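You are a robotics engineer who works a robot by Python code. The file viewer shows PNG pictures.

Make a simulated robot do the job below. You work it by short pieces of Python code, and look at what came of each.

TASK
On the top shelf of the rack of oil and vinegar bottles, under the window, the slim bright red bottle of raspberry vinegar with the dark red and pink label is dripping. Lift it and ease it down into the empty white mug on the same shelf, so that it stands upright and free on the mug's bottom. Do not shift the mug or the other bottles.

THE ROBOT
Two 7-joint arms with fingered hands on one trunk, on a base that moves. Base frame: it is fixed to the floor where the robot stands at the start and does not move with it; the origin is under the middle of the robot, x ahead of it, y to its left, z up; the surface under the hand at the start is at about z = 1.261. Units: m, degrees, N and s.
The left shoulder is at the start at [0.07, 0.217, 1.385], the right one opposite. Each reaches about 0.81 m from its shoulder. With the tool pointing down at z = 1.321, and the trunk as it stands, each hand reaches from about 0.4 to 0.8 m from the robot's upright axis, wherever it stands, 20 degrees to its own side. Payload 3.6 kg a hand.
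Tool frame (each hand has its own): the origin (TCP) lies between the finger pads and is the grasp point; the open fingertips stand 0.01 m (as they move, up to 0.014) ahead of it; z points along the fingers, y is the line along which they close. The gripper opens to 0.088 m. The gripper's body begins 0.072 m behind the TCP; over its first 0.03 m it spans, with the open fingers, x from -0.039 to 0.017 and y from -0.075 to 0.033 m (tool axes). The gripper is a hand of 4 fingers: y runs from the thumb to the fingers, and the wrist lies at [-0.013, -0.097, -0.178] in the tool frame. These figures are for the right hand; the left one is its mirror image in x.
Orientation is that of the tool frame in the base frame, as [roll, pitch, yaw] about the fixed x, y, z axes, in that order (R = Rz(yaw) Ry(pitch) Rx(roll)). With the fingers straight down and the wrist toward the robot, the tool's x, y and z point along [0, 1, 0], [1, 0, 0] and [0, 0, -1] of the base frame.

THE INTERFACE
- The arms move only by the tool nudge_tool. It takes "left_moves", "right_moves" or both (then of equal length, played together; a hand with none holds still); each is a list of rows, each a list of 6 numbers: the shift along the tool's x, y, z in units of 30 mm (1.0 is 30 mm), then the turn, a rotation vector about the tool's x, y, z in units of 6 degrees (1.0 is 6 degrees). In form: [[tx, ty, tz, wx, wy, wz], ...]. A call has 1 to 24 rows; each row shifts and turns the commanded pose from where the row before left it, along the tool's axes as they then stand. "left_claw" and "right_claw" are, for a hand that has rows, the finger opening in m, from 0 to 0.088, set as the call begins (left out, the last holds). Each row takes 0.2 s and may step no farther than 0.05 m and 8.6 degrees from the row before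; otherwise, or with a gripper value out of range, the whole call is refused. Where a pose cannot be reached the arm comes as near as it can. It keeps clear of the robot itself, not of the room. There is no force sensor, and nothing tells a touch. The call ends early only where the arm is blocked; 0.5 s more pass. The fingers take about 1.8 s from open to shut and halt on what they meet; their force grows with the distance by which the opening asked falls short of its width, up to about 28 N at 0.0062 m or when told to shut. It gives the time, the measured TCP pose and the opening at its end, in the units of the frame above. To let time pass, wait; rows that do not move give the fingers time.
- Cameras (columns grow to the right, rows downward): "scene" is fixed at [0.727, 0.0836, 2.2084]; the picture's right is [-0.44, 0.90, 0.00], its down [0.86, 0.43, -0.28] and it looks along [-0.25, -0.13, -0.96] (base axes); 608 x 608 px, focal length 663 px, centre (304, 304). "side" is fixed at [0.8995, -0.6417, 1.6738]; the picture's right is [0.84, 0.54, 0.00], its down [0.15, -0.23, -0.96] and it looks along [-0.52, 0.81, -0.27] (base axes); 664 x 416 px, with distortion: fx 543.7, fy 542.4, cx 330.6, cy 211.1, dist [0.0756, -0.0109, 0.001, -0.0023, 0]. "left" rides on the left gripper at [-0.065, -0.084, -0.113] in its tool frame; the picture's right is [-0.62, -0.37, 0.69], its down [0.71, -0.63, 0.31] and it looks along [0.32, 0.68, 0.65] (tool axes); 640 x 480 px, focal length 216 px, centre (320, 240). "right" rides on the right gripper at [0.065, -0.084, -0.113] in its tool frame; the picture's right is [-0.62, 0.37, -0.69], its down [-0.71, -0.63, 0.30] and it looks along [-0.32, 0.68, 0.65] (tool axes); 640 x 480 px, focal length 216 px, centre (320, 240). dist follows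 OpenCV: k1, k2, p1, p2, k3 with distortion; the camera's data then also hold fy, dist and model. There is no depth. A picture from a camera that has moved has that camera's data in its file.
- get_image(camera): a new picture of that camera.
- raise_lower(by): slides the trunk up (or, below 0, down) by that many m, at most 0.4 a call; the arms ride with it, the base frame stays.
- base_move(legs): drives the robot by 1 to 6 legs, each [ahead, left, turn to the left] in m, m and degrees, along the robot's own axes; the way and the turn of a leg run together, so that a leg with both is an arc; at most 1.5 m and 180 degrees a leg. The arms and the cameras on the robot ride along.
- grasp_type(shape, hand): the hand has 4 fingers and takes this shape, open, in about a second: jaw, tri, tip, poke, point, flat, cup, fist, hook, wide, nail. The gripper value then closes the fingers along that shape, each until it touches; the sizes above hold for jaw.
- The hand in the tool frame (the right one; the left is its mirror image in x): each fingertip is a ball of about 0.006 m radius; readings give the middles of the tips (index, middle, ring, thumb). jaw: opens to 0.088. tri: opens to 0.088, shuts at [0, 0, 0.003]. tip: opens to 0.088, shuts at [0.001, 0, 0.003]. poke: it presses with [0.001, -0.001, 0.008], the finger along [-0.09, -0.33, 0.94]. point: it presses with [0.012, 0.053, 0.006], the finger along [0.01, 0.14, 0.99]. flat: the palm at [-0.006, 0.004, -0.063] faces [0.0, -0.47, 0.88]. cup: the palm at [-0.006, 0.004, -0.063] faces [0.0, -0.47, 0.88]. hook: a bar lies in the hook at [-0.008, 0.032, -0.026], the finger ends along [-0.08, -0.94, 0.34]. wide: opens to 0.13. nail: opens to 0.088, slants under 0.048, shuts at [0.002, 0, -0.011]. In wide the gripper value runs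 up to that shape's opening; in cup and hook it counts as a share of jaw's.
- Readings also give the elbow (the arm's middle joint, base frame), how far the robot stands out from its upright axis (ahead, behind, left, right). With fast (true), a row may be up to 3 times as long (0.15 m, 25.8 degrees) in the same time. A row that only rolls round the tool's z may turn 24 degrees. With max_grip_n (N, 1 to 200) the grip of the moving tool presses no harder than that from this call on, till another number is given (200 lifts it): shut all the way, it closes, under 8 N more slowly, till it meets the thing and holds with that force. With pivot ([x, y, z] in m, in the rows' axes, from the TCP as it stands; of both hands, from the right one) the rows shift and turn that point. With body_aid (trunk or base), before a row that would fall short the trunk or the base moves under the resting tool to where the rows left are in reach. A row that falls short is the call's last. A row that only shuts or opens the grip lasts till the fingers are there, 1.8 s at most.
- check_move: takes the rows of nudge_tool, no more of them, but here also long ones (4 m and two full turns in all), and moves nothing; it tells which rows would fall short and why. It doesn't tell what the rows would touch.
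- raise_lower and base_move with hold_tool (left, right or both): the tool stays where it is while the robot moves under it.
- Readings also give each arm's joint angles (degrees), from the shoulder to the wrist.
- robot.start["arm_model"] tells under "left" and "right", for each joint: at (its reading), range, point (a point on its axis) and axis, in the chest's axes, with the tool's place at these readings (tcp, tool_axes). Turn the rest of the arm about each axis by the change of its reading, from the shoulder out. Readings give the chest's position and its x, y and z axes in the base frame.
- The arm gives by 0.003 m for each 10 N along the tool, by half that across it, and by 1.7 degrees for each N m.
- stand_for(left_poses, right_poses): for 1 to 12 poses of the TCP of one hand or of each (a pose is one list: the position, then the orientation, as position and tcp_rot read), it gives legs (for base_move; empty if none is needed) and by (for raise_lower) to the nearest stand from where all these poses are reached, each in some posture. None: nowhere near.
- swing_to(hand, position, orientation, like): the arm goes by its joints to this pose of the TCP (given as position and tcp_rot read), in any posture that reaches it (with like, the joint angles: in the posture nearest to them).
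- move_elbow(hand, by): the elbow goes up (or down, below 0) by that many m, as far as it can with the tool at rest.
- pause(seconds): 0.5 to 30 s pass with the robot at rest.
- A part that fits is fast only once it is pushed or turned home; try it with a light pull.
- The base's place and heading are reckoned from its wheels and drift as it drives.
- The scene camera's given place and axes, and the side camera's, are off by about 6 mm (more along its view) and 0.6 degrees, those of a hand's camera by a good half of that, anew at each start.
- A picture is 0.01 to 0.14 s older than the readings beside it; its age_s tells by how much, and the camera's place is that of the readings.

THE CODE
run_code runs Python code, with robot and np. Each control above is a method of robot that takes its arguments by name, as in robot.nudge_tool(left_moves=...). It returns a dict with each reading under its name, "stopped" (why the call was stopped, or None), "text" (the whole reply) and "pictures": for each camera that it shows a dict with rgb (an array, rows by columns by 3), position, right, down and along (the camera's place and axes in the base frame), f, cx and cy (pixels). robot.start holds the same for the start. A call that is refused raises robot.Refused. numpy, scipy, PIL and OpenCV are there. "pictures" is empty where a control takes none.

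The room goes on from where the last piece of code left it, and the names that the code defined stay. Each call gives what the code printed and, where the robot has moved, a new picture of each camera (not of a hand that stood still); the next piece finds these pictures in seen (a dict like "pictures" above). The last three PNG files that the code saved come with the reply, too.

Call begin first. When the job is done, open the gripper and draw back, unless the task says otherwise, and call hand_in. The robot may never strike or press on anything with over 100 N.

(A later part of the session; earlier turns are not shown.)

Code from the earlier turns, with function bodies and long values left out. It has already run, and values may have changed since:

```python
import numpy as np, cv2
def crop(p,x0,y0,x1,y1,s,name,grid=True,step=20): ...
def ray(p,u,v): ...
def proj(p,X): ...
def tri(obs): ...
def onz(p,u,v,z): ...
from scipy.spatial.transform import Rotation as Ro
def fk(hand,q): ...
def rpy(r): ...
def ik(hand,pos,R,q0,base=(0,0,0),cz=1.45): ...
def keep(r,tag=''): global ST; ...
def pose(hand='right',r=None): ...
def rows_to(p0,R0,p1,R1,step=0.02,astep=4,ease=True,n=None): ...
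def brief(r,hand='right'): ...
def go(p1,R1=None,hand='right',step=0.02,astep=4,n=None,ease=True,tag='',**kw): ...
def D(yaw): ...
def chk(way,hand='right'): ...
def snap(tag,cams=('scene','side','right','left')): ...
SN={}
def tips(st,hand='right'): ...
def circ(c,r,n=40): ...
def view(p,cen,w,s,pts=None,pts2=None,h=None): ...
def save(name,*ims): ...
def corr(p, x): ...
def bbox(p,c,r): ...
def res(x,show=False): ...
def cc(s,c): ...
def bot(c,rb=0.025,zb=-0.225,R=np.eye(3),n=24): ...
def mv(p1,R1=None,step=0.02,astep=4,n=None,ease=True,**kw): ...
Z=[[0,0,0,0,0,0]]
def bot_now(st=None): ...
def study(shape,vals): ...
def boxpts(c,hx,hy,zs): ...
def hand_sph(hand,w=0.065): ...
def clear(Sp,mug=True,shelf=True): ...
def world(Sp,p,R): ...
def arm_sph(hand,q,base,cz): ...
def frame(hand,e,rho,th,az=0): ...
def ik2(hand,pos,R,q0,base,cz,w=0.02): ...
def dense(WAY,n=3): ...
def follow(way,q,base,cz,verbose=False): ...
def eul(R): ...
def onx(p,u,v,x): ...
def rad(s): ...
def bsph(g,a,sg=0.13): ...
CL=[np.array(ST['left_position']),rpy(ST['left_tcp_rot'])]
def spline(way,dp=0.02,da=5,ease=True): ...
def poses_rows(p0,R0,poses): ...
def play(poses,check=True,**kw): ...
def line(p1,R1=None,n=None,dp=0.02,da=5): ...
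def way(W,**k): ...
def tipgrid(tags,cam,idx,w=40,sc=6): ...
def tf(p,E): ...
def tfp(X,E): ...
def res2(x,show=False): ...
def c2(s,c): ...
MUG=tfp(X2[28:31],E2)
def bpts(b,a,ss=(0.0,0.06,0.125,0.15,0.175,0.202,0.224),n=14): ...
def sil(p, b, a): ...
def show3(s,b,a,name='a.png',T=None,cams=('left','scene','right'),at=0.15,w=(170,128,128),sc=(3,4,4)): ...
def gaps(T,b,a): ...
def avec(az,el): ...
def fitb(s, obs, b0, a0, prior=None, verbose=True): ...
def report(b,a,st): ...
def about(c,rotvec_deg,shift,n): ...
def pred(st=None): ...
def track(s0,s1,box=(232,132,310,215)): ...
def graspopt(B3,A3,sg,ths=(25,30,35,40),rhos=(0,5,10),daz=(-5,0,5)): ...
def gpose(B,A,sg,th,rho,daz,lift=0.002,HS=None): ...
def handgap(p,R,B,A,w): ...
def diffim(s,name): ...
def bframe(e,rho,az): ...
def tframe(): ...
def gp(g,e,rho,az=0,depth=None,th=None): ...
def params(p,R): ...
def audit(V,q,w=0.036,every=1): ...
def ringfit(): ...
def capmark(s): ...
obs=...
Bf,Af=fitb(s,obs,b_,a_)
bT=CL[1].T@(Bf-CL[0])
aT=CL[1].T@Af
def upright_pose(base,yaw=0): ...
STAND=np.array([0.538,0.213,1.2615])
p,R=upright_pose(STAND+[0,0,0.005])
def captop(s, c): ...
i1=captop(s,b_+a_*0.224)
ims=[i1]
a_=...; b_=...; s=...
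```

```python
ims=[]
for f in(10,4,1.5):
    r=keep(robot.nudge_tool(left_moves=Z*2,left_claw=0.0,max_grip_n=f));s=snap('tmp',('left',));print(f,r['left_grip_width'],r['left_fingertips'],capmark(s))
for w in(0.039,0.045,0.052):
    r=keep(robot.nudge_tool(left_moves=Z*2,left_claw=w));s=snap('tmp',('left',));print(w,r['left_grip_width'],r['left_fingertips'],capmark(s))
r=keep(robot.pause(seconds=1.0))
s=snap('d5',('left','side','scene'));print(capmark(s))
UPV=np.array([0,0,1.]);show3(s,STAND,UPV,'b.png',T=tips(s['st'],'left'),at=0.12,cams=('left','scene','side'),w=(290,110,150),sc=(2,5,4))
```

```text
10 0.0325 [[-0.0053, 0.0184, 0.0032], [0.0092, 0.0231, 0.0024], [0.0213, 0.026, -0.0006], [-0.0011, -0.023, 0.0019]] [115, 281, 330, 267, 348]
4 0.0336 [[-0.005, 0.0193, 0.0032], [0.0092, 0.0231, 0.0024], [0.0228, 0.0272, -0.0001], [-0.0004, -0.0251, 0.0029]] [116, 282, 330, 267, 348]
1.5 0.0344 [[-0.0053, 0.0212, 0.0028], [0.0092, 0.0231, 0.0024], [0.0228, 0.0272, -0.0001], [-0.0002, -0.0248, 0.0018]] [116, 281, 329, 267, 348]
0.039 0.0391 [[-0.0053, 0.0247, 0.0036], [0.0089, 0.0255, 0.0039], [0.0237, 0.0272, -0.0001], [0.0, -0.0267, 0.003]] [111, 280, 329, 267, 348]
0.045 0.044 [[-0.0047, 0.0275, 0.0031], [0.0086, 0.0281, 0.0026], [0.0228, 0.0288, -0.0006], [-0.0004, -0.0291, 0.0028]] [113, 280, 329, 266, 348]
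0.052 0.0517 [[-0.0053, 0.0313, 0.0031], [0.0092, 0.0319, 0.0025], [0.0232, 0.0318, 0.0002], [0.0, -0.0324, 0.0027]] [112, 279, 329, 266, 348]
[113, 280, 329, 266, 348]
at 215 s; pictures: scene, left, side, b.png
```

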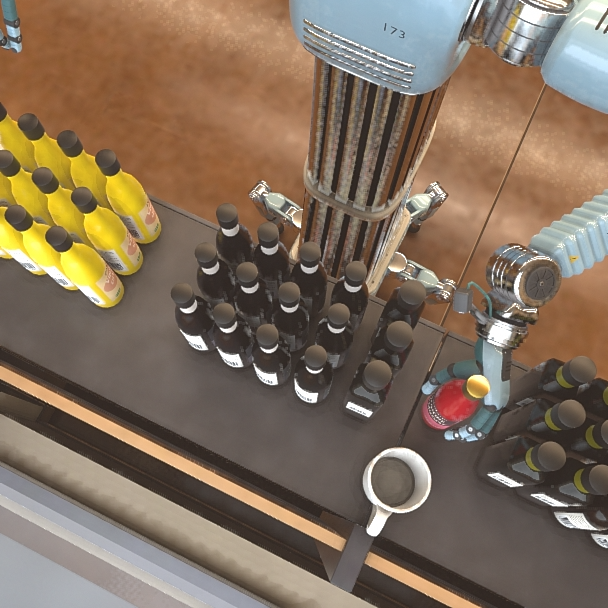

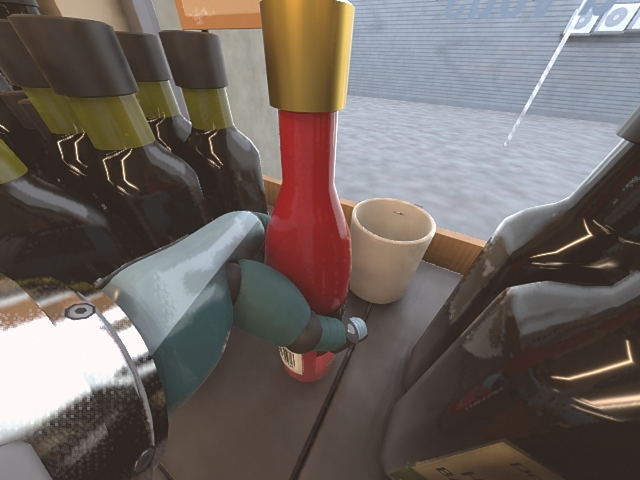

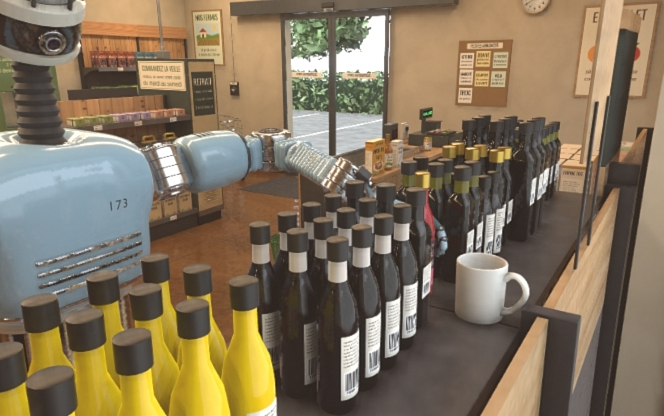

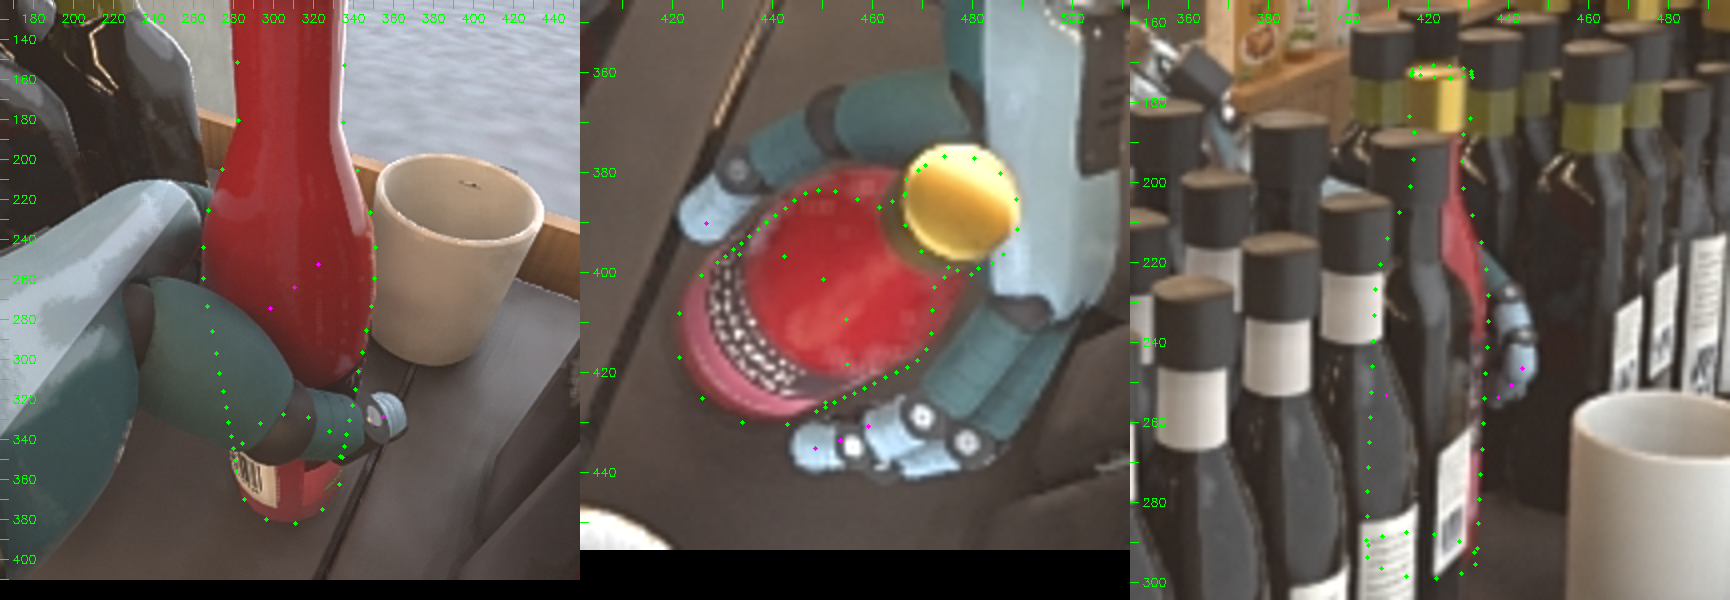

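```python
STAND=np.array([0.5365,0.2127,1.2615]);UPV=np.array([0,0,1.])
def sidepose(base,s0,th,rho,depth):
    R,a=frame('left',90,rho,th,0);return np.array(base)+UPV*s0+R[:,2]*depth,R
FLOOR=np.array([MUG[0],MUG[1],1.2665])
for th in(20,25):
  for rho in(139,142,145):
    p,R=sidepose(STAND,0.126,th,rho,0.0065);p2,R2=sidepose(FLOOR,0.126,th,rho,0.0065)
    print(th,rho,clear(world(hand_sph('left',0.062),p,R)),handgap(p,R,STAND,UPV,0.062),clear(world(hand_sph('left',0.046),p2,R2)),clear(world(hand_sph('left',0.075),p2,R2))['bot'])
p,R=sidepose(STAND,0.126,22,143,0.0065)
d=np.array([R[0,2],R[1,2],0]);d/=np.linalg.norm(d)
pa=CL[0]-d*0.009
path=line(pa,n=3);keepCL=list(CL);CL[0]=pa;path+=line(p,R,n=8);CL[0],CL[1]=keepCL
print([handgap(pp,RR,STAND,UPV,0.064)[0] for pp,RR in path]);print([clear(world(hand_sph('left',0.064),pp,RR))['bot'][0] for pp,RR in path])
r=keep(robot.nudge_tool(left_moves=Z*2,left_claw=0.064,max_grip_n=200))
r=play(path)
r=keep(robot.nudge_tool(left_moves=Z*2,left_claw=0.056))
s=snap('e1',('left','side','scene'));T=tips(s['st'],'left');print(gaps(T,STAND,UPV))
show3(s,STAND,UPV,'b.png',T=T,at=0.12,cams=('left','scene','side'),w=(290,110,150),sc=(2,5,4))
```

```text
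20 139 {'bot': (8, 36, (0.47, 0.32)), 'shelf': 96, 'mug': 58} (np.float64(6.2), 18) {'bot': (9, 52, (0.47, 0.32)), 'shelf': 101, 'mug': 7} (9, 52, (0.47, 0.32))
20 142 {'bot': (9, 36, (0.47, 0.32)), 'shelf': 96, 'mug': 60} (np.float64(6.2), 18) {'bot': (19, 52, (0.47, 0.32)), 'shelf': 101, 'mug': 7} (19, 52, (0.47, 0.32))
20 145 {'bot': (10, 36, (0.47, 0.32)), 'shelf': 96, 'mug': 62} (np.float64(6.2), 18) {'bot': (20, 52, (0.47, 0.11)), 'shelf': 101, 'mug': 7} (20, 52, (0.47, 0.11))
25 139 {'bot': (8, 36, (0.47, 0.32)), 'shelf': 96, 'mug': 59} (np.float64(6.3), 28) {'bot': (17, 52, (0.47, 0.32)), 'shelf': 101, 'mug': 8} (17, 52, (0.47, 0.32))
25 142 {'bot': (9, 36, (0.47, 0.32)), 'shelf': 96, 'mug': 60} (np.float64(6.3), 28) {'bot': (24, 53, (0.52, 0.11)), 'shelf': 101, 'mug': 8} (24, 53, (0.52, 0.11))
25 145 {'bot': (10, 36, (0.47, 0.32)), 'shelf': 96, 'mug': 62} (np.float64(6.3), 28) {'bot': (20, 53, (0.52, 0.11)), 'shelf': 101, 'mug': 8} (20, 53, (0.52, 0.11))
[np.float64(1.7), np.float64(3.0), np.float64(3.9), np.float64(4.1), np.float64(4.7), np.float64(5.3), np.float64(5.7), np.float64(6.0), np.float64(6.4), np.float64(6.9), np.float64(7.1)]
[16, 14, 12, 12, 12, 12, 12, 11, 10, 9, 9]
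t 219.1 stopped None [0.541, 0.2098, 1.3854] [179.8, 67.8, 142.7] grip 0.0639 q [111.8, 90.5, -113.7, 119.6, 28.4, -34.7, 142.1] chest [-0.0473, -0.1283, 1.4528]
   err mm [-0.3  0.7  0.3] deg [ 0.2  0.1 -0.1] elbow [0.0489, 0.3671, 1.4485]
(array([0.128, 0.114, 0.102, 0.122]), array([5.4, 3.9, 4.5, 4.1]))
at 221 s; pictures: scene, left, side, b.png
```

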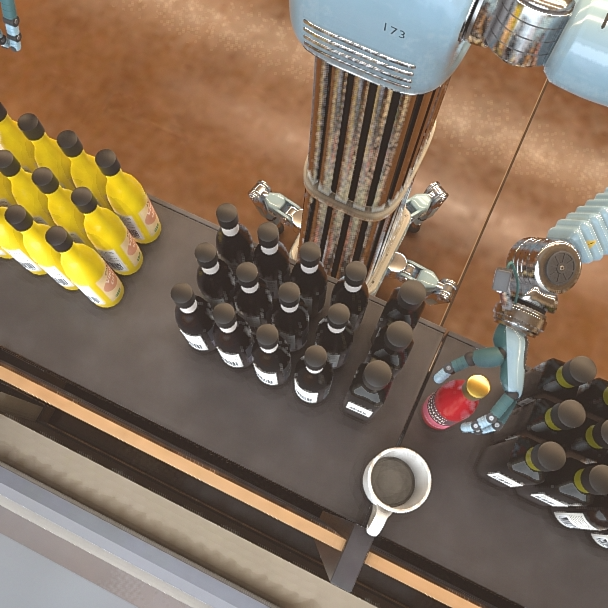

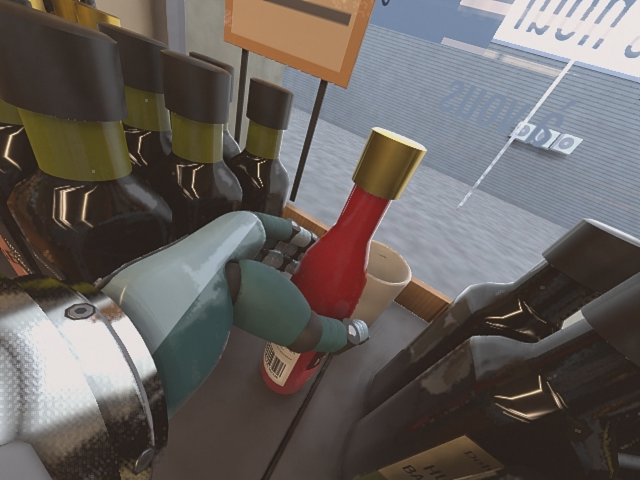

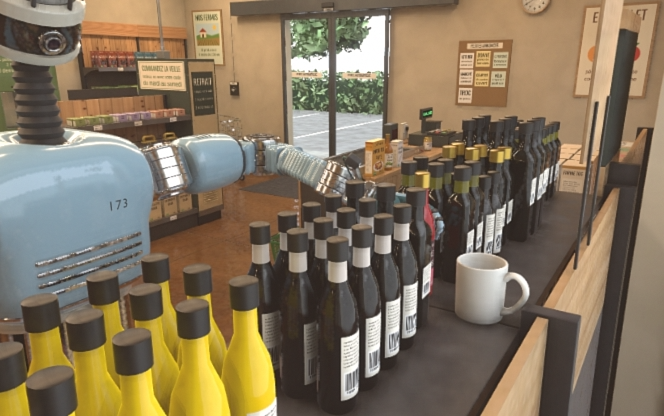

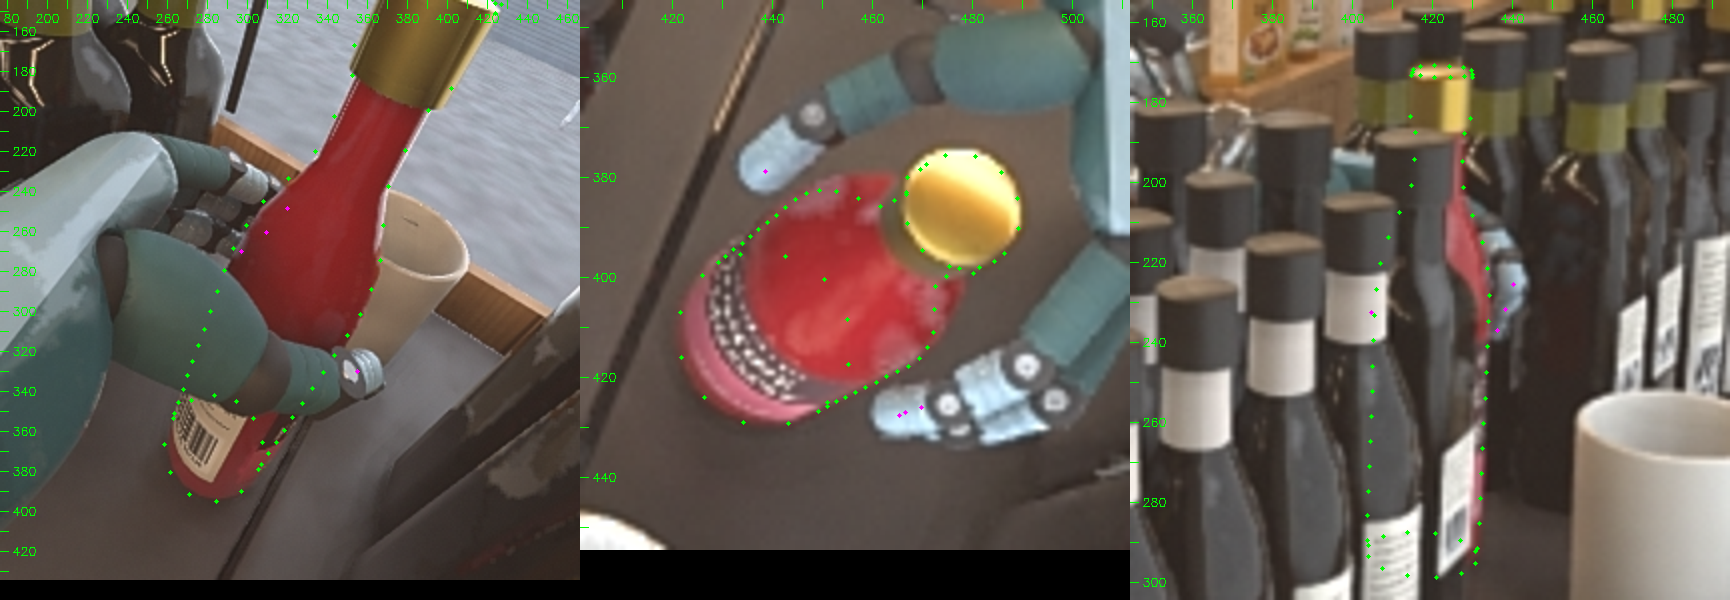

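```python
def mark(s):
    im=np.asarray(s['left']['rgb']).astype(np.float32);im=cv2.GaussianBlur(im,(3,3),0)
    red=((im[...,0]>1.9*im[...,1])&(im[...,0]>1.7*im[...,2])&(im[...,0]>45)).astype(np.uint8)
    red=cv2.morphologyEx(red,cv2.MORPH_OPEN,np.ones((5,5),np.uint8))
    n,lab=cv2.connectedComponents(red);k=np.bincount(lab[250:300,310:350].ravel());k[0]=0;m=lab==k.argmax()
    vv,uu=np.where(m[:235]);t=vv-0.45*uu;sel=t<t.min()+14
    return np.round([uu[sel].mean(),vv[sel].mean(),np.where(m[280])[0].max()],1)
print('open',mark(SN['e1']))
r=keep(robot.nudge_tool(left_moves=Z*4,left_claw=0.0,max_grip_n=4));s=snap('tmp',('left',));print(r['left_grip_width'],r['left_fingertips'],mark(s))
r=keep(robot.nudge_tool(left_moves=Z*3,left_claw=0.0,max_grip_n=16));s=snap('e2',('left','scene','side'));m0=mark(s);print(r['left_grip_width'],r['left_fingertips'],m0)
DOWN=(CL[0].copy(),CL[1].copy());bT=CL[1].T@(STAND-CL[0]);aT=CL[1].T@UPV
r=play(line(CL[0]+[0,0,0.005],n=3));ims=[view(s['left'],(340,260),190,2,h=290)]
for i in range(4):
    s=snap('e3_%d'%i,('left',));m=mark(s);print(s['st']['time_s'],s['st']['left_grip_width'],s['st']['left_fingertips'],m)
    if i in(0,2,3):ims.append(view(s['left'],(340,260),190,2,h=290))
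    if np.abs(m-m0).max()>12:
        print('drifting: set down');r=play(line(DOWN[0],n=2));r=keep(robot.nudge_tool(left_moves=Z*2,left_claw=0.056));break
    if i<3:r=keep(robot.pause(seconds=1.0))
save('a.png',*ims)
s=snap('e4',('left','side','scene'));b_,a_=pred();show3(s,b_,a_,'b.png',T=tips(s['st'],'left'),at=0.12,cams=('left','scene','side'),w=(290,110,150),sc=(2,5,4))
```

```text
open [368.8 198.9 365. ]
0.0424 [[-0.0047, 0.026, 0.0028], [0.0092, 0.028, 0.004], [0.0226, 0.0273, -0.0004], [-0.0004, -0.0287, 0.0019]] [369.  199.1 365. ]
0.0396 [[-0.0052, 0.0234, 0.0027], [0.0102, 0.027, 0.0031], [0.0226, 0.0273, -0.0004], [-0.0008, -0.0282, 0.0015]] [365.5 198.6 363. ]
t 224.0 stopped None [0.542, 0.2097, 1.3869] [-179.4, 67.7, 143.5] grip 0.0391 q [111.9, 90.4, -113.2, 119.4, 29.3, -34.9, 141.4] chest [-0.0445, -0.1274, 1.4525]
   err mm [ 0.7  0.6 -3.2] deg [-0.   0.4 -0.1] elbow [0.0522, 0.3679, 1.451]
224.0 0.0391 [[-0.0052, 0.0234, 0.0027], [0.0102, 0.027, 0.0031], [0.023, 0.0268, 0.0], [0.0002, -0.0278, 0.0026]] [358.8 198.9 361. ]
225.0 0.0387 [[-0.0052, 0.0234, 0.0027], [0.0102, 0.027, 0.0031], [0.023, 0.0268, 0.0], [0.0002, -0.0278, 0.0026]] [354.7 199.  359. ]
226.0 0.0386 [[-0.0038, 0.0231, 0.0036], [0.0102, 0.027, 0.0031], [0.0242, 0.0269, -0.0008], [0.0002, -0.0278, 0.0026]] [353.9 198.7 359. ]
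227.0 0.0367 [[-0.0039, 0.0226, 0.003], [0.0103, 0.0258, 0.0027], [0.0242, 0.0269, -0.0008], [0.0004, -0.0271, 0.0029]] [353.  198.9 358. ]
drifting: set down
t 227.8 stopped None [0.5397, 0.2084, 1.3899] [179.1, 67.9, 142.1] grip 0.0348 q [111.6, 90.5, -113.2, 119.7, 28.3, -34.7, 142.1] chest [-0.0459, -0.1306, 1.4525]
   err mm [-1.6 -0.7  4.8] deg [ 0.3 -0.1 -0.1] elbow [0.0536, 0.3638, 1.4514]
at 230 s; pictures: scene, side, a.png, b.png
```

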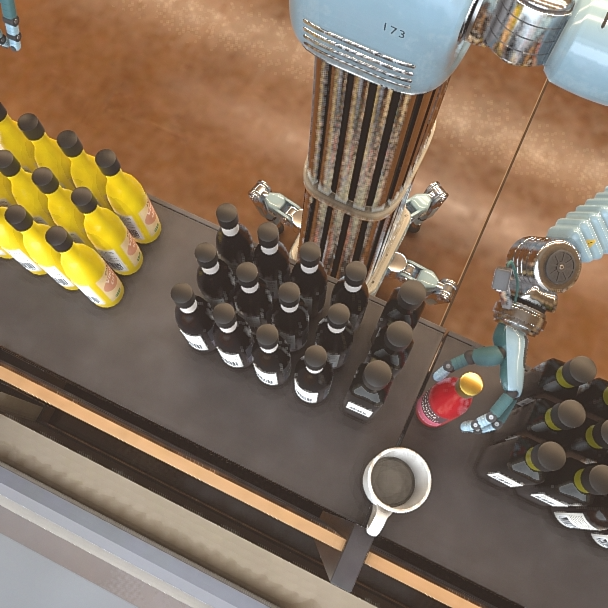

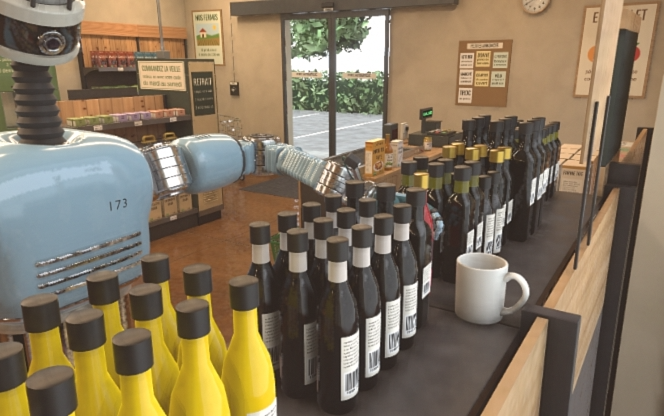

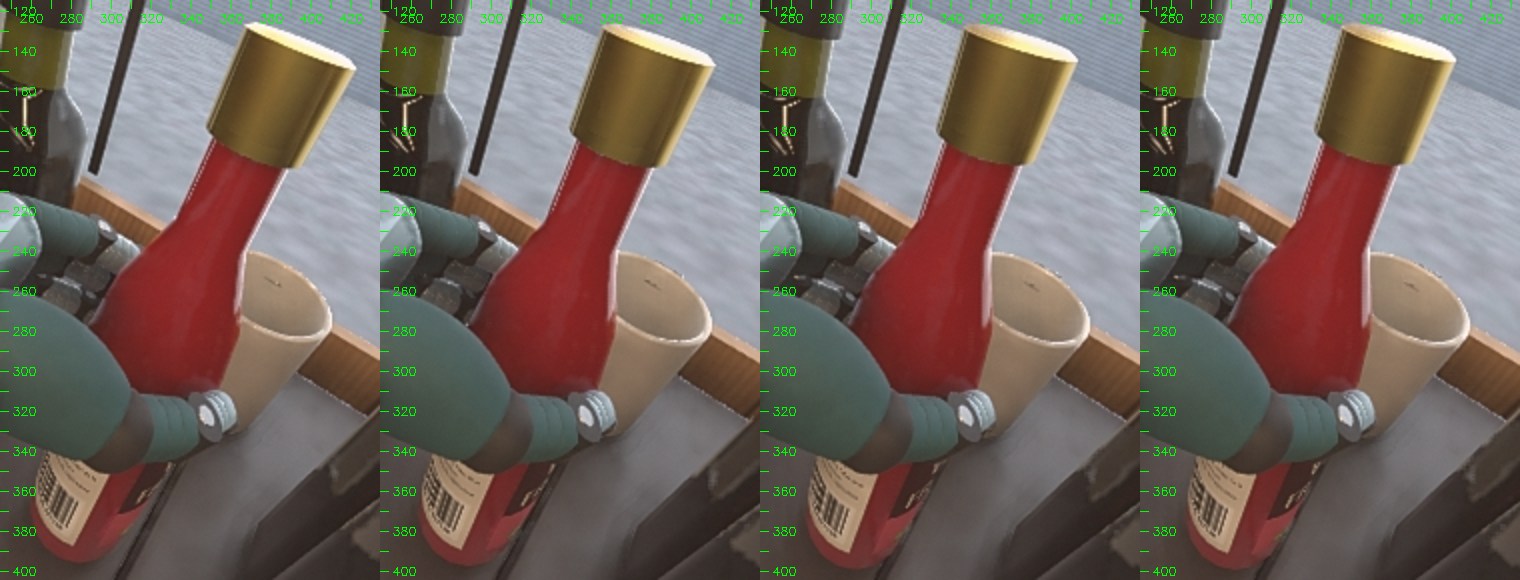

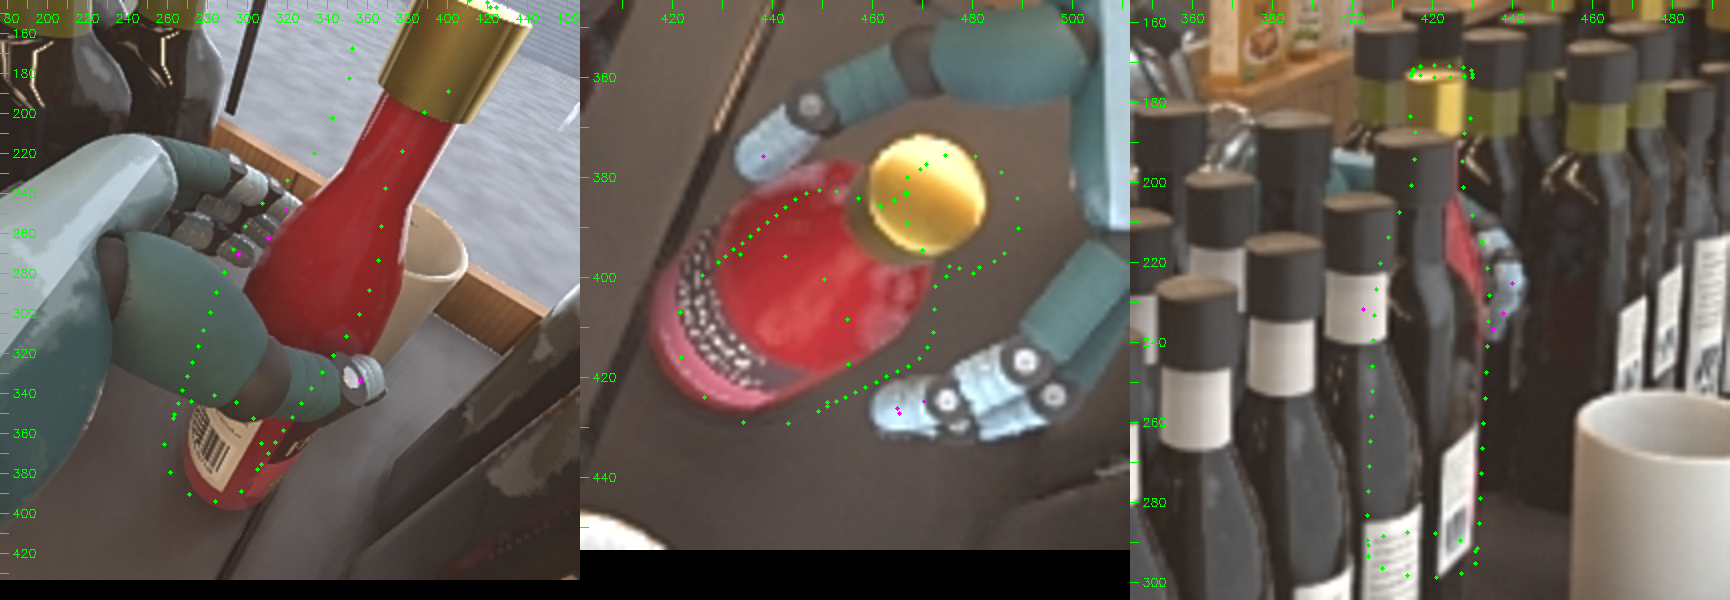

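```python
r=keep(robot.pause(seconds=1.0));brief(r,'left');print(np.array(r['left_position'])-CL[0])
s=snap('f0',('left','side','scene'))
def goldtop(s,guess):
    # centre of the cap's top face from the scene picture
    p=c2(s,'scene');u,v=proj(p,guess)[0];return view(p,(u,v),50,12,None,circ(guess,0.0128,24))
ST2=np.array([0.5368,0.2045,1.2615])
save('a.png',goldtop(s,ST2+[0,0,0.2238]))
show3(s,ST2,UPV,'b.png',T=tips(s['st'],'left'),at=0.12,cams=('left','scene','side'),w=(290,110,150),sc=(2,5,4))
for th in(8,12):
  for rho in(138,141,144):
    p,R=sidepose(ST2,0.13,th,rho,0.031);p2,R2=sidepose(FLOOR,0.13,th,rho,0.031)
    print(th,rho,clear(world(hand_sph('left',0.066),p,R)),handgap(p,R,ST2,UPV,0.066),clear(world(hand_sph('left',0.025),p2,R2)),clear(world(hand_sph('left',0.075),p2,R2))['bot'])
```

```text
t 230.8 stopped None [0.5403, 0.2093, 1.3856] [-179.7, 67.8, 143.3] grip 0.0561 q [111.5, 90.6, -113.3, 119.7, 28.4, -34.7, 142.1] chest [-0.0462, -0.1286, 1.4522]
[-0.00101313  0.00022696  0.00053494]
8 138 {'bot': (17, 27, (0.52, 0.11)), 'shelf': 94, 'mug': 31} (np.float64(2.4), 33) {'bot': (17, 52, (0.47, 0.32)), 'shelf': 87, 'mug': 6} (17, 52, (0.47, 0.32))
8 141 {'bot': (18, 27, (0.52, 0.11)), 'shelf': 94, 'mug': 32} (np.float64(2.4), 33) {'bot': (21, 52, (0.47, 0.11)), 'shelf': 87, 'mug': 6} (21, 52, (0.47, 0.11))
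8 144 {'bot': (19, 27, (0.52, 0.11)), 'shelf': 94, 'mug': 34} (np.float64(2.4), 33) {'bot': (11, 52, (0.47, 0.11)), 'shelf': 87, 'mug': 6} (11, 52, (0.47, 0.11))
12 138 {'bot': (17, 27, (0.52, 0.11)), 'shelf': 94, 'mug': 32} (np.float64(2.5), 33) {'bot': (18, 52, (0.47, 0.32)), 'shelf': 97, 'mug': 6} (18, 52, (0.47, 0.32))
12 141 {'bot': (18, 27, (0.52, 0.11)), 'shelf': 94, 'mug': 33} (np.float64(2.5), 33) {'bot': (20, 52, (0.47, 0.11)), 'shelf': 97, 'mug': 6} (20, 52, (0.47, 0.11))
12 144 {'bot': (19, 27, (0.52, 0.11)), 'shelf': 94, 'mug': 34} (np.float64(2.5), 33) {'bot': (11, 52, (0.47, 0.11)), 'shelf': 97, 'mug': 6} (11, 52, (0.47, 0.11))
at 231 s; pictures: scene, side, a.png, b.png
```

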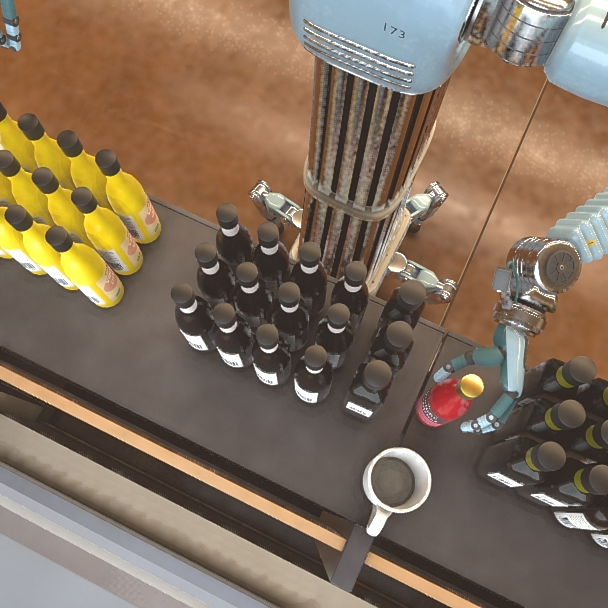

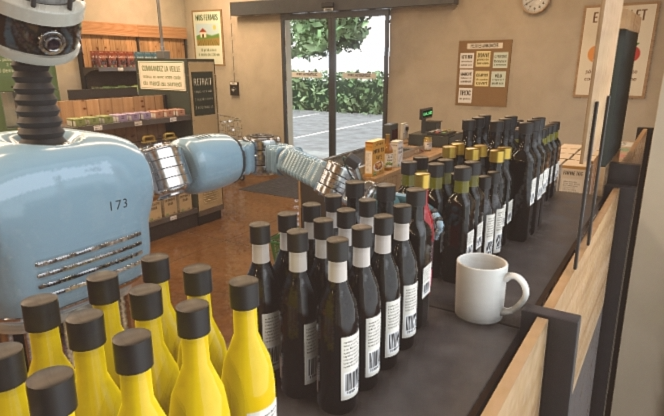

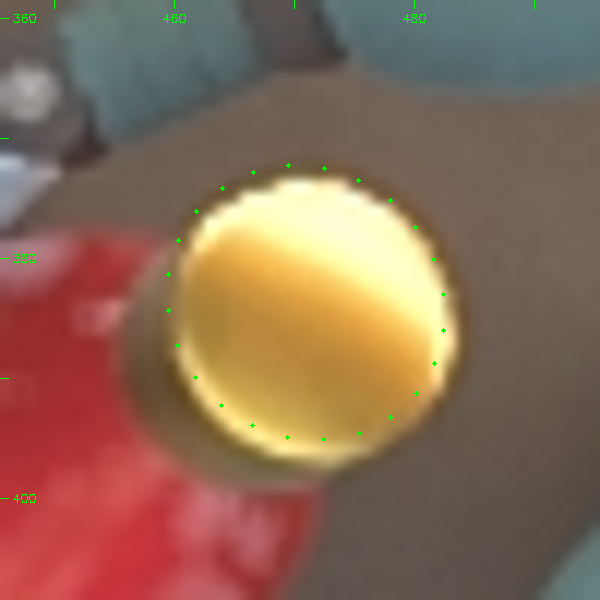

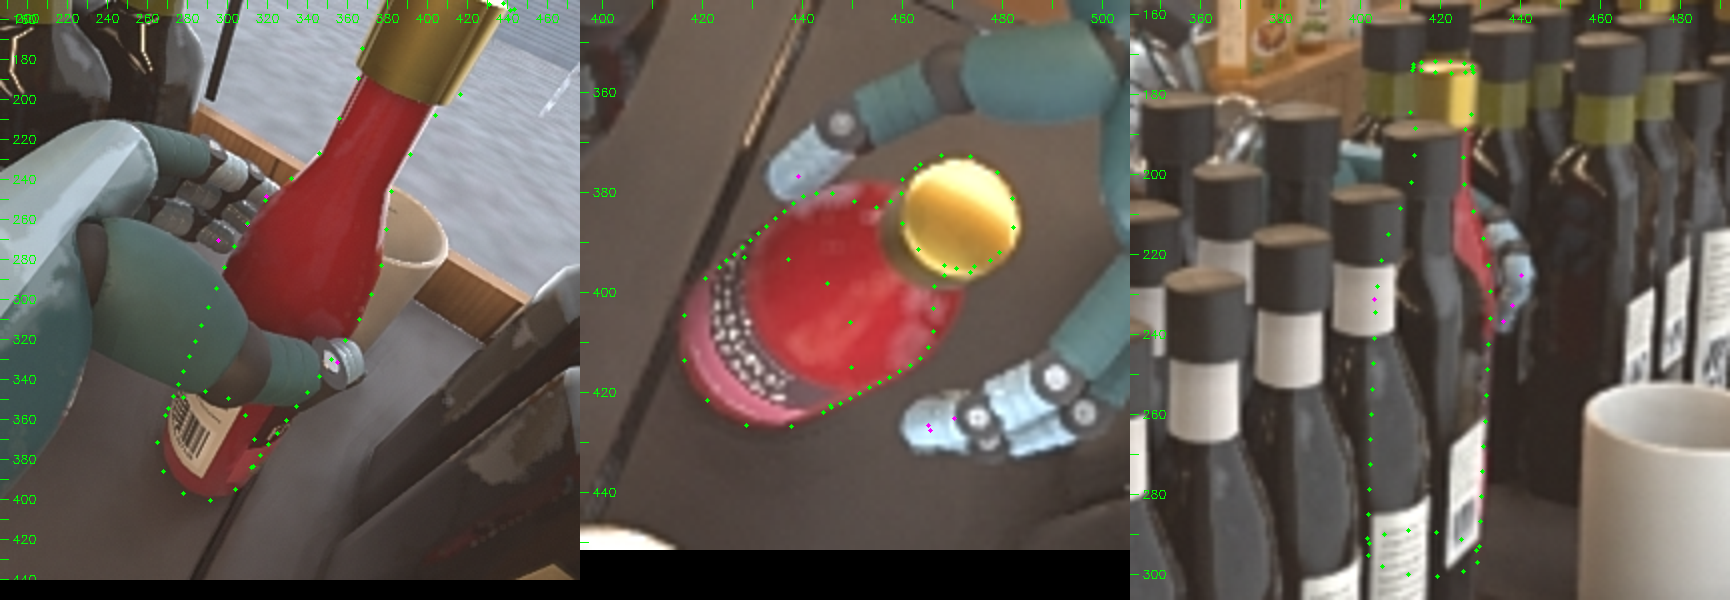

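```python
ST2=np.array([0.5376,0.2057,1.2615])
p,R=sidepose(ST2,0.13,10,140,0.031);p=p-R[:,1]*0.0015
pm,Rm=sidepose(ST2,0.13,10,140,0.008);pm=pm-Rm[:,1]*0.001
path=line(pm,Rm,n=6);keepCL=list(CL);CL[0],CL[1]=pm,Rm;path+=line(p,R,n=6);CL[0],CL[1]=keepCL
print([float(handgap(pp,RR,ST2,UPV,0.072)[0]) for pp,RR in path]);print([clear(world(hand_sph('left',0.072),pp,RR))['bot'][0] for pp,RR in path])
r=keep(robot.nudge_tool(left_moves=Z*2,left_claw=0.072,max_grip_n=200))
r=play(path)
r=keep(robot.nudge_tool(left_moves=Z*3,left_claw=0.05))
s=snap('f1',('left','side','scene'));T=tips(s['st'],'left');print(gaps(T,ST2,UPV));brief(s['st'],'left')
show3(s,ST2,UPV,'b.png',T=T,at=0.14,cams=('left','scene','side'),w=(290,100,150),sc=(2,6,4))
```

```text
[6.1, 7.1, 8.5, 9.8, 10.7, 10.4, 10.4, 9.8, 7.8, 6.5, 4.5, 3.8]
[10, 11, 13, 15, 17, 17, 19, 20, 20, 18, 16, 15]
t 234.8 stopped None [0.5585, 0.1846, 1.3869] [-179.1, 79.8, 140.8] grip 0.0746 q [99.3, 86.4, -106.1, 116.8, 3.1, -27.8, 171.9] chest [-0.0476, -0.1286, 1.4442]
   err mm [-1.5 -0.3  0.8] deg [ 0.   0.3 -0.1] elbow [0.0722, 0.367, 1.444]
(array([0.13 , 0.117, 0.104, 0.127]), array([15.7, 13.3,  8.5, 17.3]))
t 237.1 stopped None [0.56, 0.1844, 1.388] [-179.1, 79.7, 140.8] grip 0.0505 q [99.5, 86.4, -106.0, 116.9, 3.7, -27.8, 171.3] chest [-0.0471, -0.1285, 1.4443]
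at 237 s; pictures: scene, left, side, b.png
```

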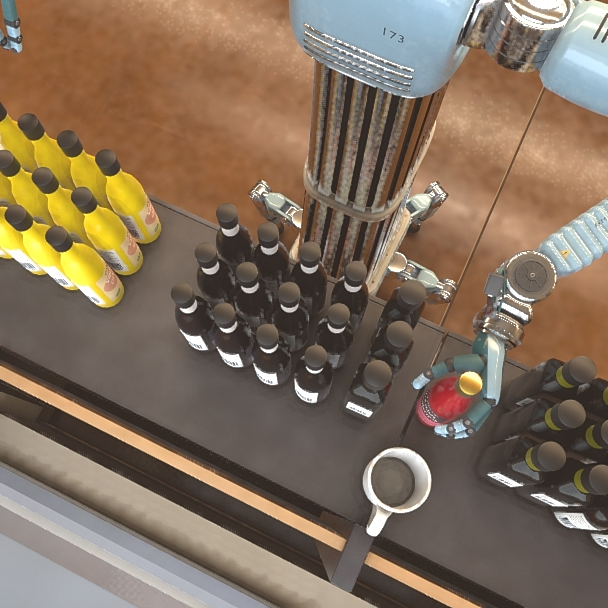

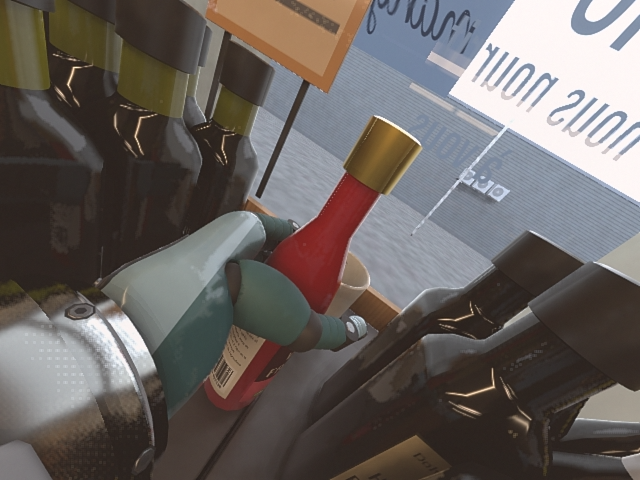

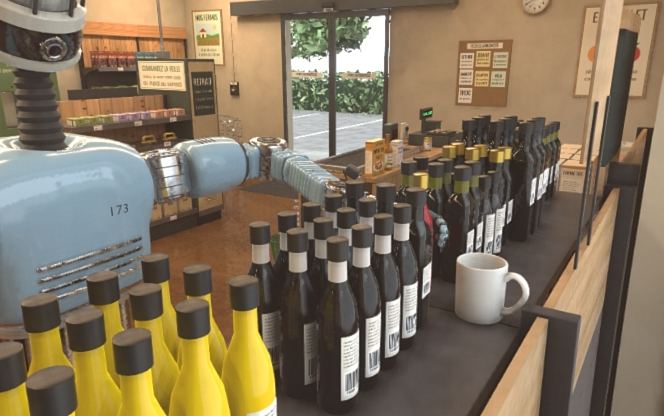

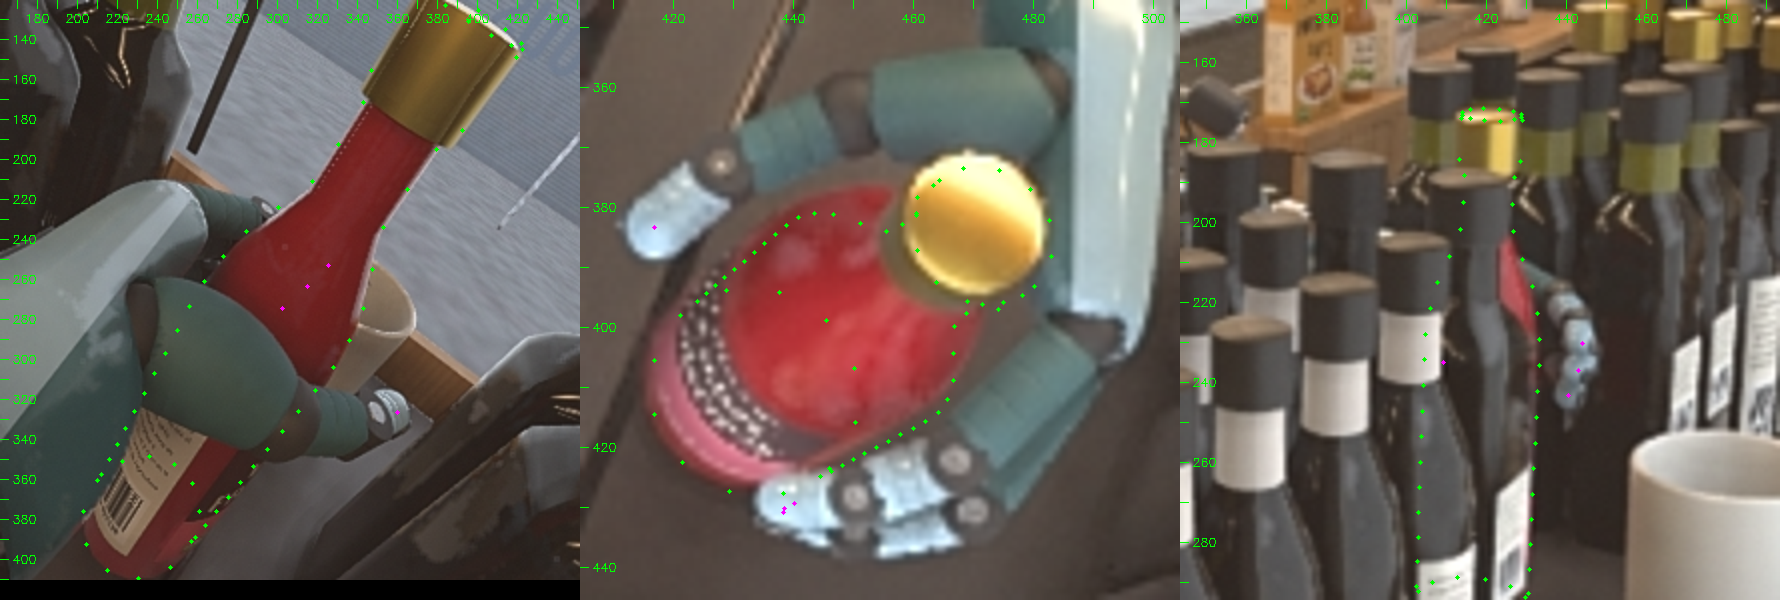

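```python
ims=[]
for i in range(4):
    r=keep(robot.pause(seconds=0.57));s=snap('f2',('left','side','scene'));ims.append(view(c2(s,'scene'),(470,384),40,9,None,circ(ST2+[0,0,0.2238],0.0128,24)))
save('a.png',*ims)
p,R=CL;bT=R.T@(ST2-p);aT=R.T@UPV
ps=line(p+[0,0,0.11],n=3);c0=list(CL);CL[0]=ps[-1][0];ps+=line(FLOOR+[0,0,0.105]-R@bT,n=3);CL[0]=ps[-1][0];ps+=line(FLOOR-R@bT,n=3);CL[0],CL[1]=c0
print(robot.check_move(left_moves=poses_rows(*CL,ps))['text'])
q=np.array(ST['left_joint angles']);b=(*ST['chest position'][:2],0);cz=ST['chest position'][2]
for pp,RR in ps:
    q,e=ik2('left',pp,RR,q,b,cz);A,el=arm_sph('left',q,b,cz);print(pp.round(3),q.round(),round(e,1),el.round(2),clear(A,mug=False),clear(world(hand_sph('left',0.025),pp,RR)))
```

```text
every row is in reach
left fingertips at the last pose, as now bent (base frame): [[0.7, 0.19, 1.397], [0.697, 0.193, 1.383], [0.693, 0.196, 1.37], [0.658, 0.143, 1.392]]
[0.56  0.185 1.415] [ 102.   86. -105.  117.   12.  -28.  164.] 0.0 [0.07 0.36 1.45] {'bot': (73, 15, (0.47, 0.32)), 'shelf': 139} {'bot': (28, 36, (0.52, 0.32)), 'shelf': 123, 'mug': 53}
[0.56  0.185 1.468] [ 108.   86. -101.  116.   29.  -31.  149.] 0.0 [0.07 0.36 1.45] {'bot': (84, 15, (0.47, 0.32)), 'shelf': 190} {'bot': (39, 26, (0.52, 0.32)), 'shelf': 176, 'mug': 95}
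[0.56  0.185 1.496] [ 111.   85. -100.  115.   37.  -33.  143.] 0.0 [0.07 0.36 1.46] {'bot': (87, 15, (0.47, 0.32)), 'shelf': 217} {'bot': (40, 36, (0.52, 0.32)), 'shelf': 204, 'mug': 121}
[0.59  0.181 1.496] [ 110.   79. -100.  109.   36.  -32.  145.] 0.0 [0.1  0.36 1.47] {'bot': (68, 15, (0.47, 0.32)), 'shelf': 212} {'bot': (39, 27, (0.57, 0.11)), 'shelf': 199, 'mug': 112}
[0.647 0.174 1.496] [ 108.   68. -100.   95.   36.  -28.  146.] 0.0 [0.15 0.33 1.48] {'bot': (50, 15, (0.47, 0.32)), 'shelf': 206} {'bot': (37, 52, (0.47, 0.32)), 'shelf': 197, 'mug': 112}
[0.677 0.17  1.496] [ 107.   61. -100.   87.   37.  -26.  145.] 0.0 [0.18 0.32 1.48] {'bot': (42, 13, (0.47, 0.32)), 'shelf': 204} {'bot': (37, 52, (0.47, 0.11)), 'shelf': 197, 'mug': 111}
[0.677 0.17  1.469] [102.  62. -99.  88.  30. -25. 151.] 0.0 [0.18 0.32 1.47] {'bot': (39, 13, (0.47, 0.32)), 'shelf': 181} {'bot': (34, 52, (0.47, 0.11)), 'shelf': 170, 'mug': 83}
[0.677 0.17  1.418] [ 92.  63. -94.  88.  16. -24. 161.] 0.0 [0.18 0.32 1.45] {'bot': (29, 13, (0.47, 0.32)), 'shelf': 133} {'bot': (23, 52, (0.47, 0.11)), 'shelf': 119, 'mug': 33}
[0.677 0.17  1.391] [ 87.  63. -91.  88.   9. -23. 166.] 0.0 [0.18 0.32 1.43] {'bot': (28, 13, (0.47, 0.32)), 'shelf': 106} {'bot': (22, 52, (0.47, 0.11)), 'shelf': 92, 'mug': 6}
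at 239 s; pictures: scene, side, a.png
```

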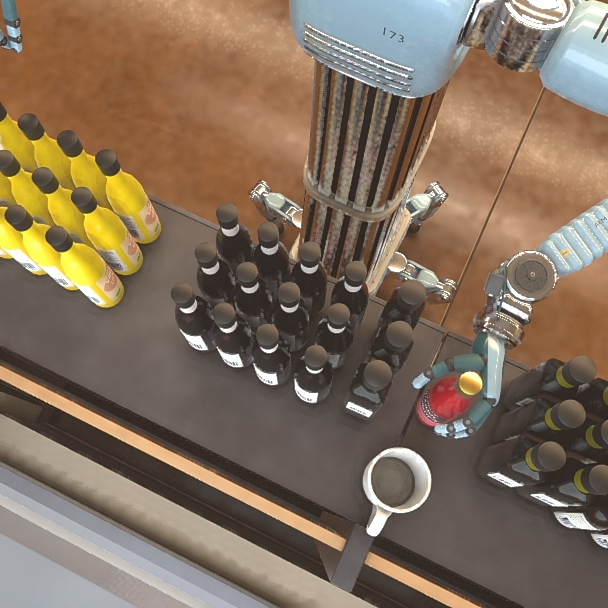

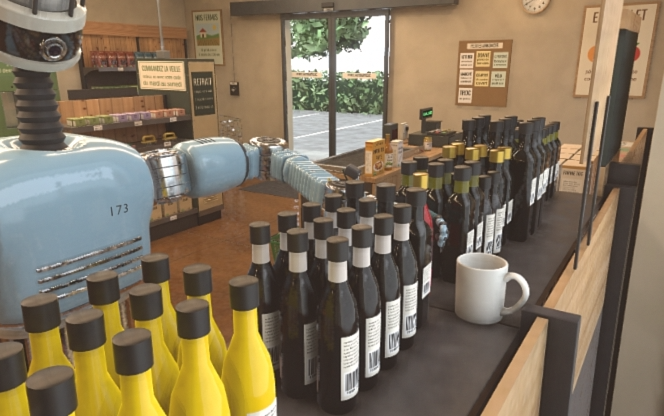

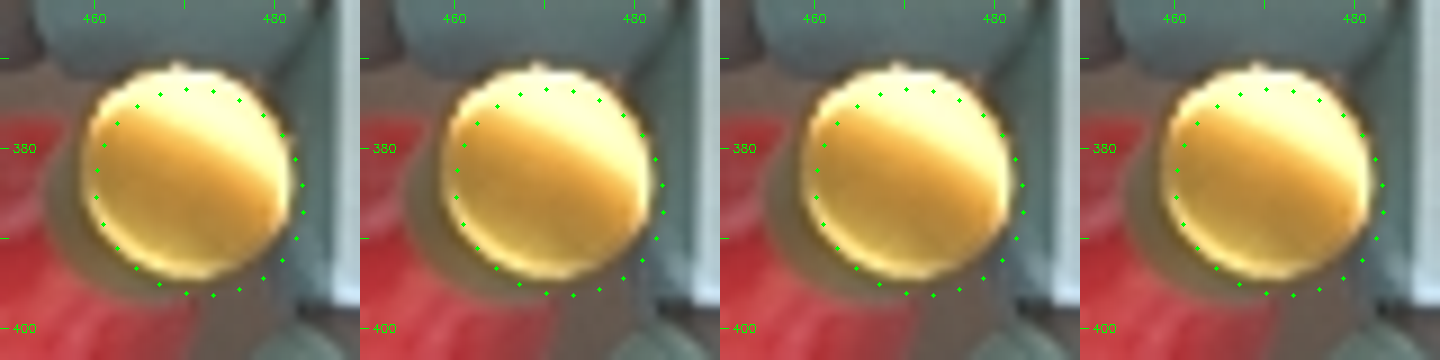

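```python
ST2=np.array([0.536,0.203,1.2615])
p,R=sidepose(ST2,0.129,10,140,0.032);p=p-R[:,1]*0.002
r=play(line(p,R,n=3))
s=snap('g0',('left',));print(mark(s))
r=keep(robot.nudge_tool(left_moves=Z*5,left_claw=0.0,max_grip_n=3));s=snap('g1',('left','scene','side'));print(r['left_grip_width'],r['left_fingertips'],mark(s))
show3(s,ST2,UPV,'a.png',T=tips(s['st'],'left'),at=0.14,cams=('left','scene','side'),w=(290,100,150),sc=(2,6,4))
r=keep(robot.nudge_tool(left_moves=Z*4,left_claw=0.0,max_grip_n=16));s=snap('g2',('left','scene','side'));print(r['left_grip_width'],r['left_fingertips'],mark(s));brief(r,'left')
show3(s,ST2,UPV,'b.png',T=tips(s['st'],'left'),at=0.14,cams=('left','scene','side'),w=(290,100,150),sc=(2,6,4));print(gaps(tips(s['st'],'left'),ST2,UPV))
```

```text
t 240.4 stopped None [0.5582, 0.1818, 1.387] [-178.5, 79.7, 141.4] grip 0.0505 q [99.3, 86.4, -105.9, 117.5, 3.4, -28.5, 171.7] chest [-0.0472, -0.1287, 1.4443]
   err mm [-0.7  0.6  2.1] deg [-0.   0.4 -0.1] elbow [0.0719, 0.365, 1.4422]
[352.7 180.4 333. ]
0.0205 [[-0.0043, 0.0174, 0.0031], [0.0083, 0.0118, 0.003], [0.0229, 0.0176, 0.0001], [-0.0006, -0.0152, 0.0028]] [353.2 181.4 334. ]
0.0192 [[-0.0052, 0.013, 0.0019], [0.0092, 0.009, 0.0018], [0.0233, 0.0175, 0.0], [-0.0011, -0.0108, 0.0016]] [350.9 180.7 331. ]
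t 243.4 stopped None [0.5586, 0.1814, 1.3874] [-179.1, 79.7, 140.8] grip 0.0192 q [99.3, 86.3, -105.9, 117.5, 3.3, -28.5, 171.7] chest [-0.0456, -0.1296, 1.4423]
(array([0.131, 0.117, 0.103, 0.127]), array([5.8, 1.3, 0.3, 5.1]))
at 243 s; pictures: scene, left, side, a.png, b.png
```

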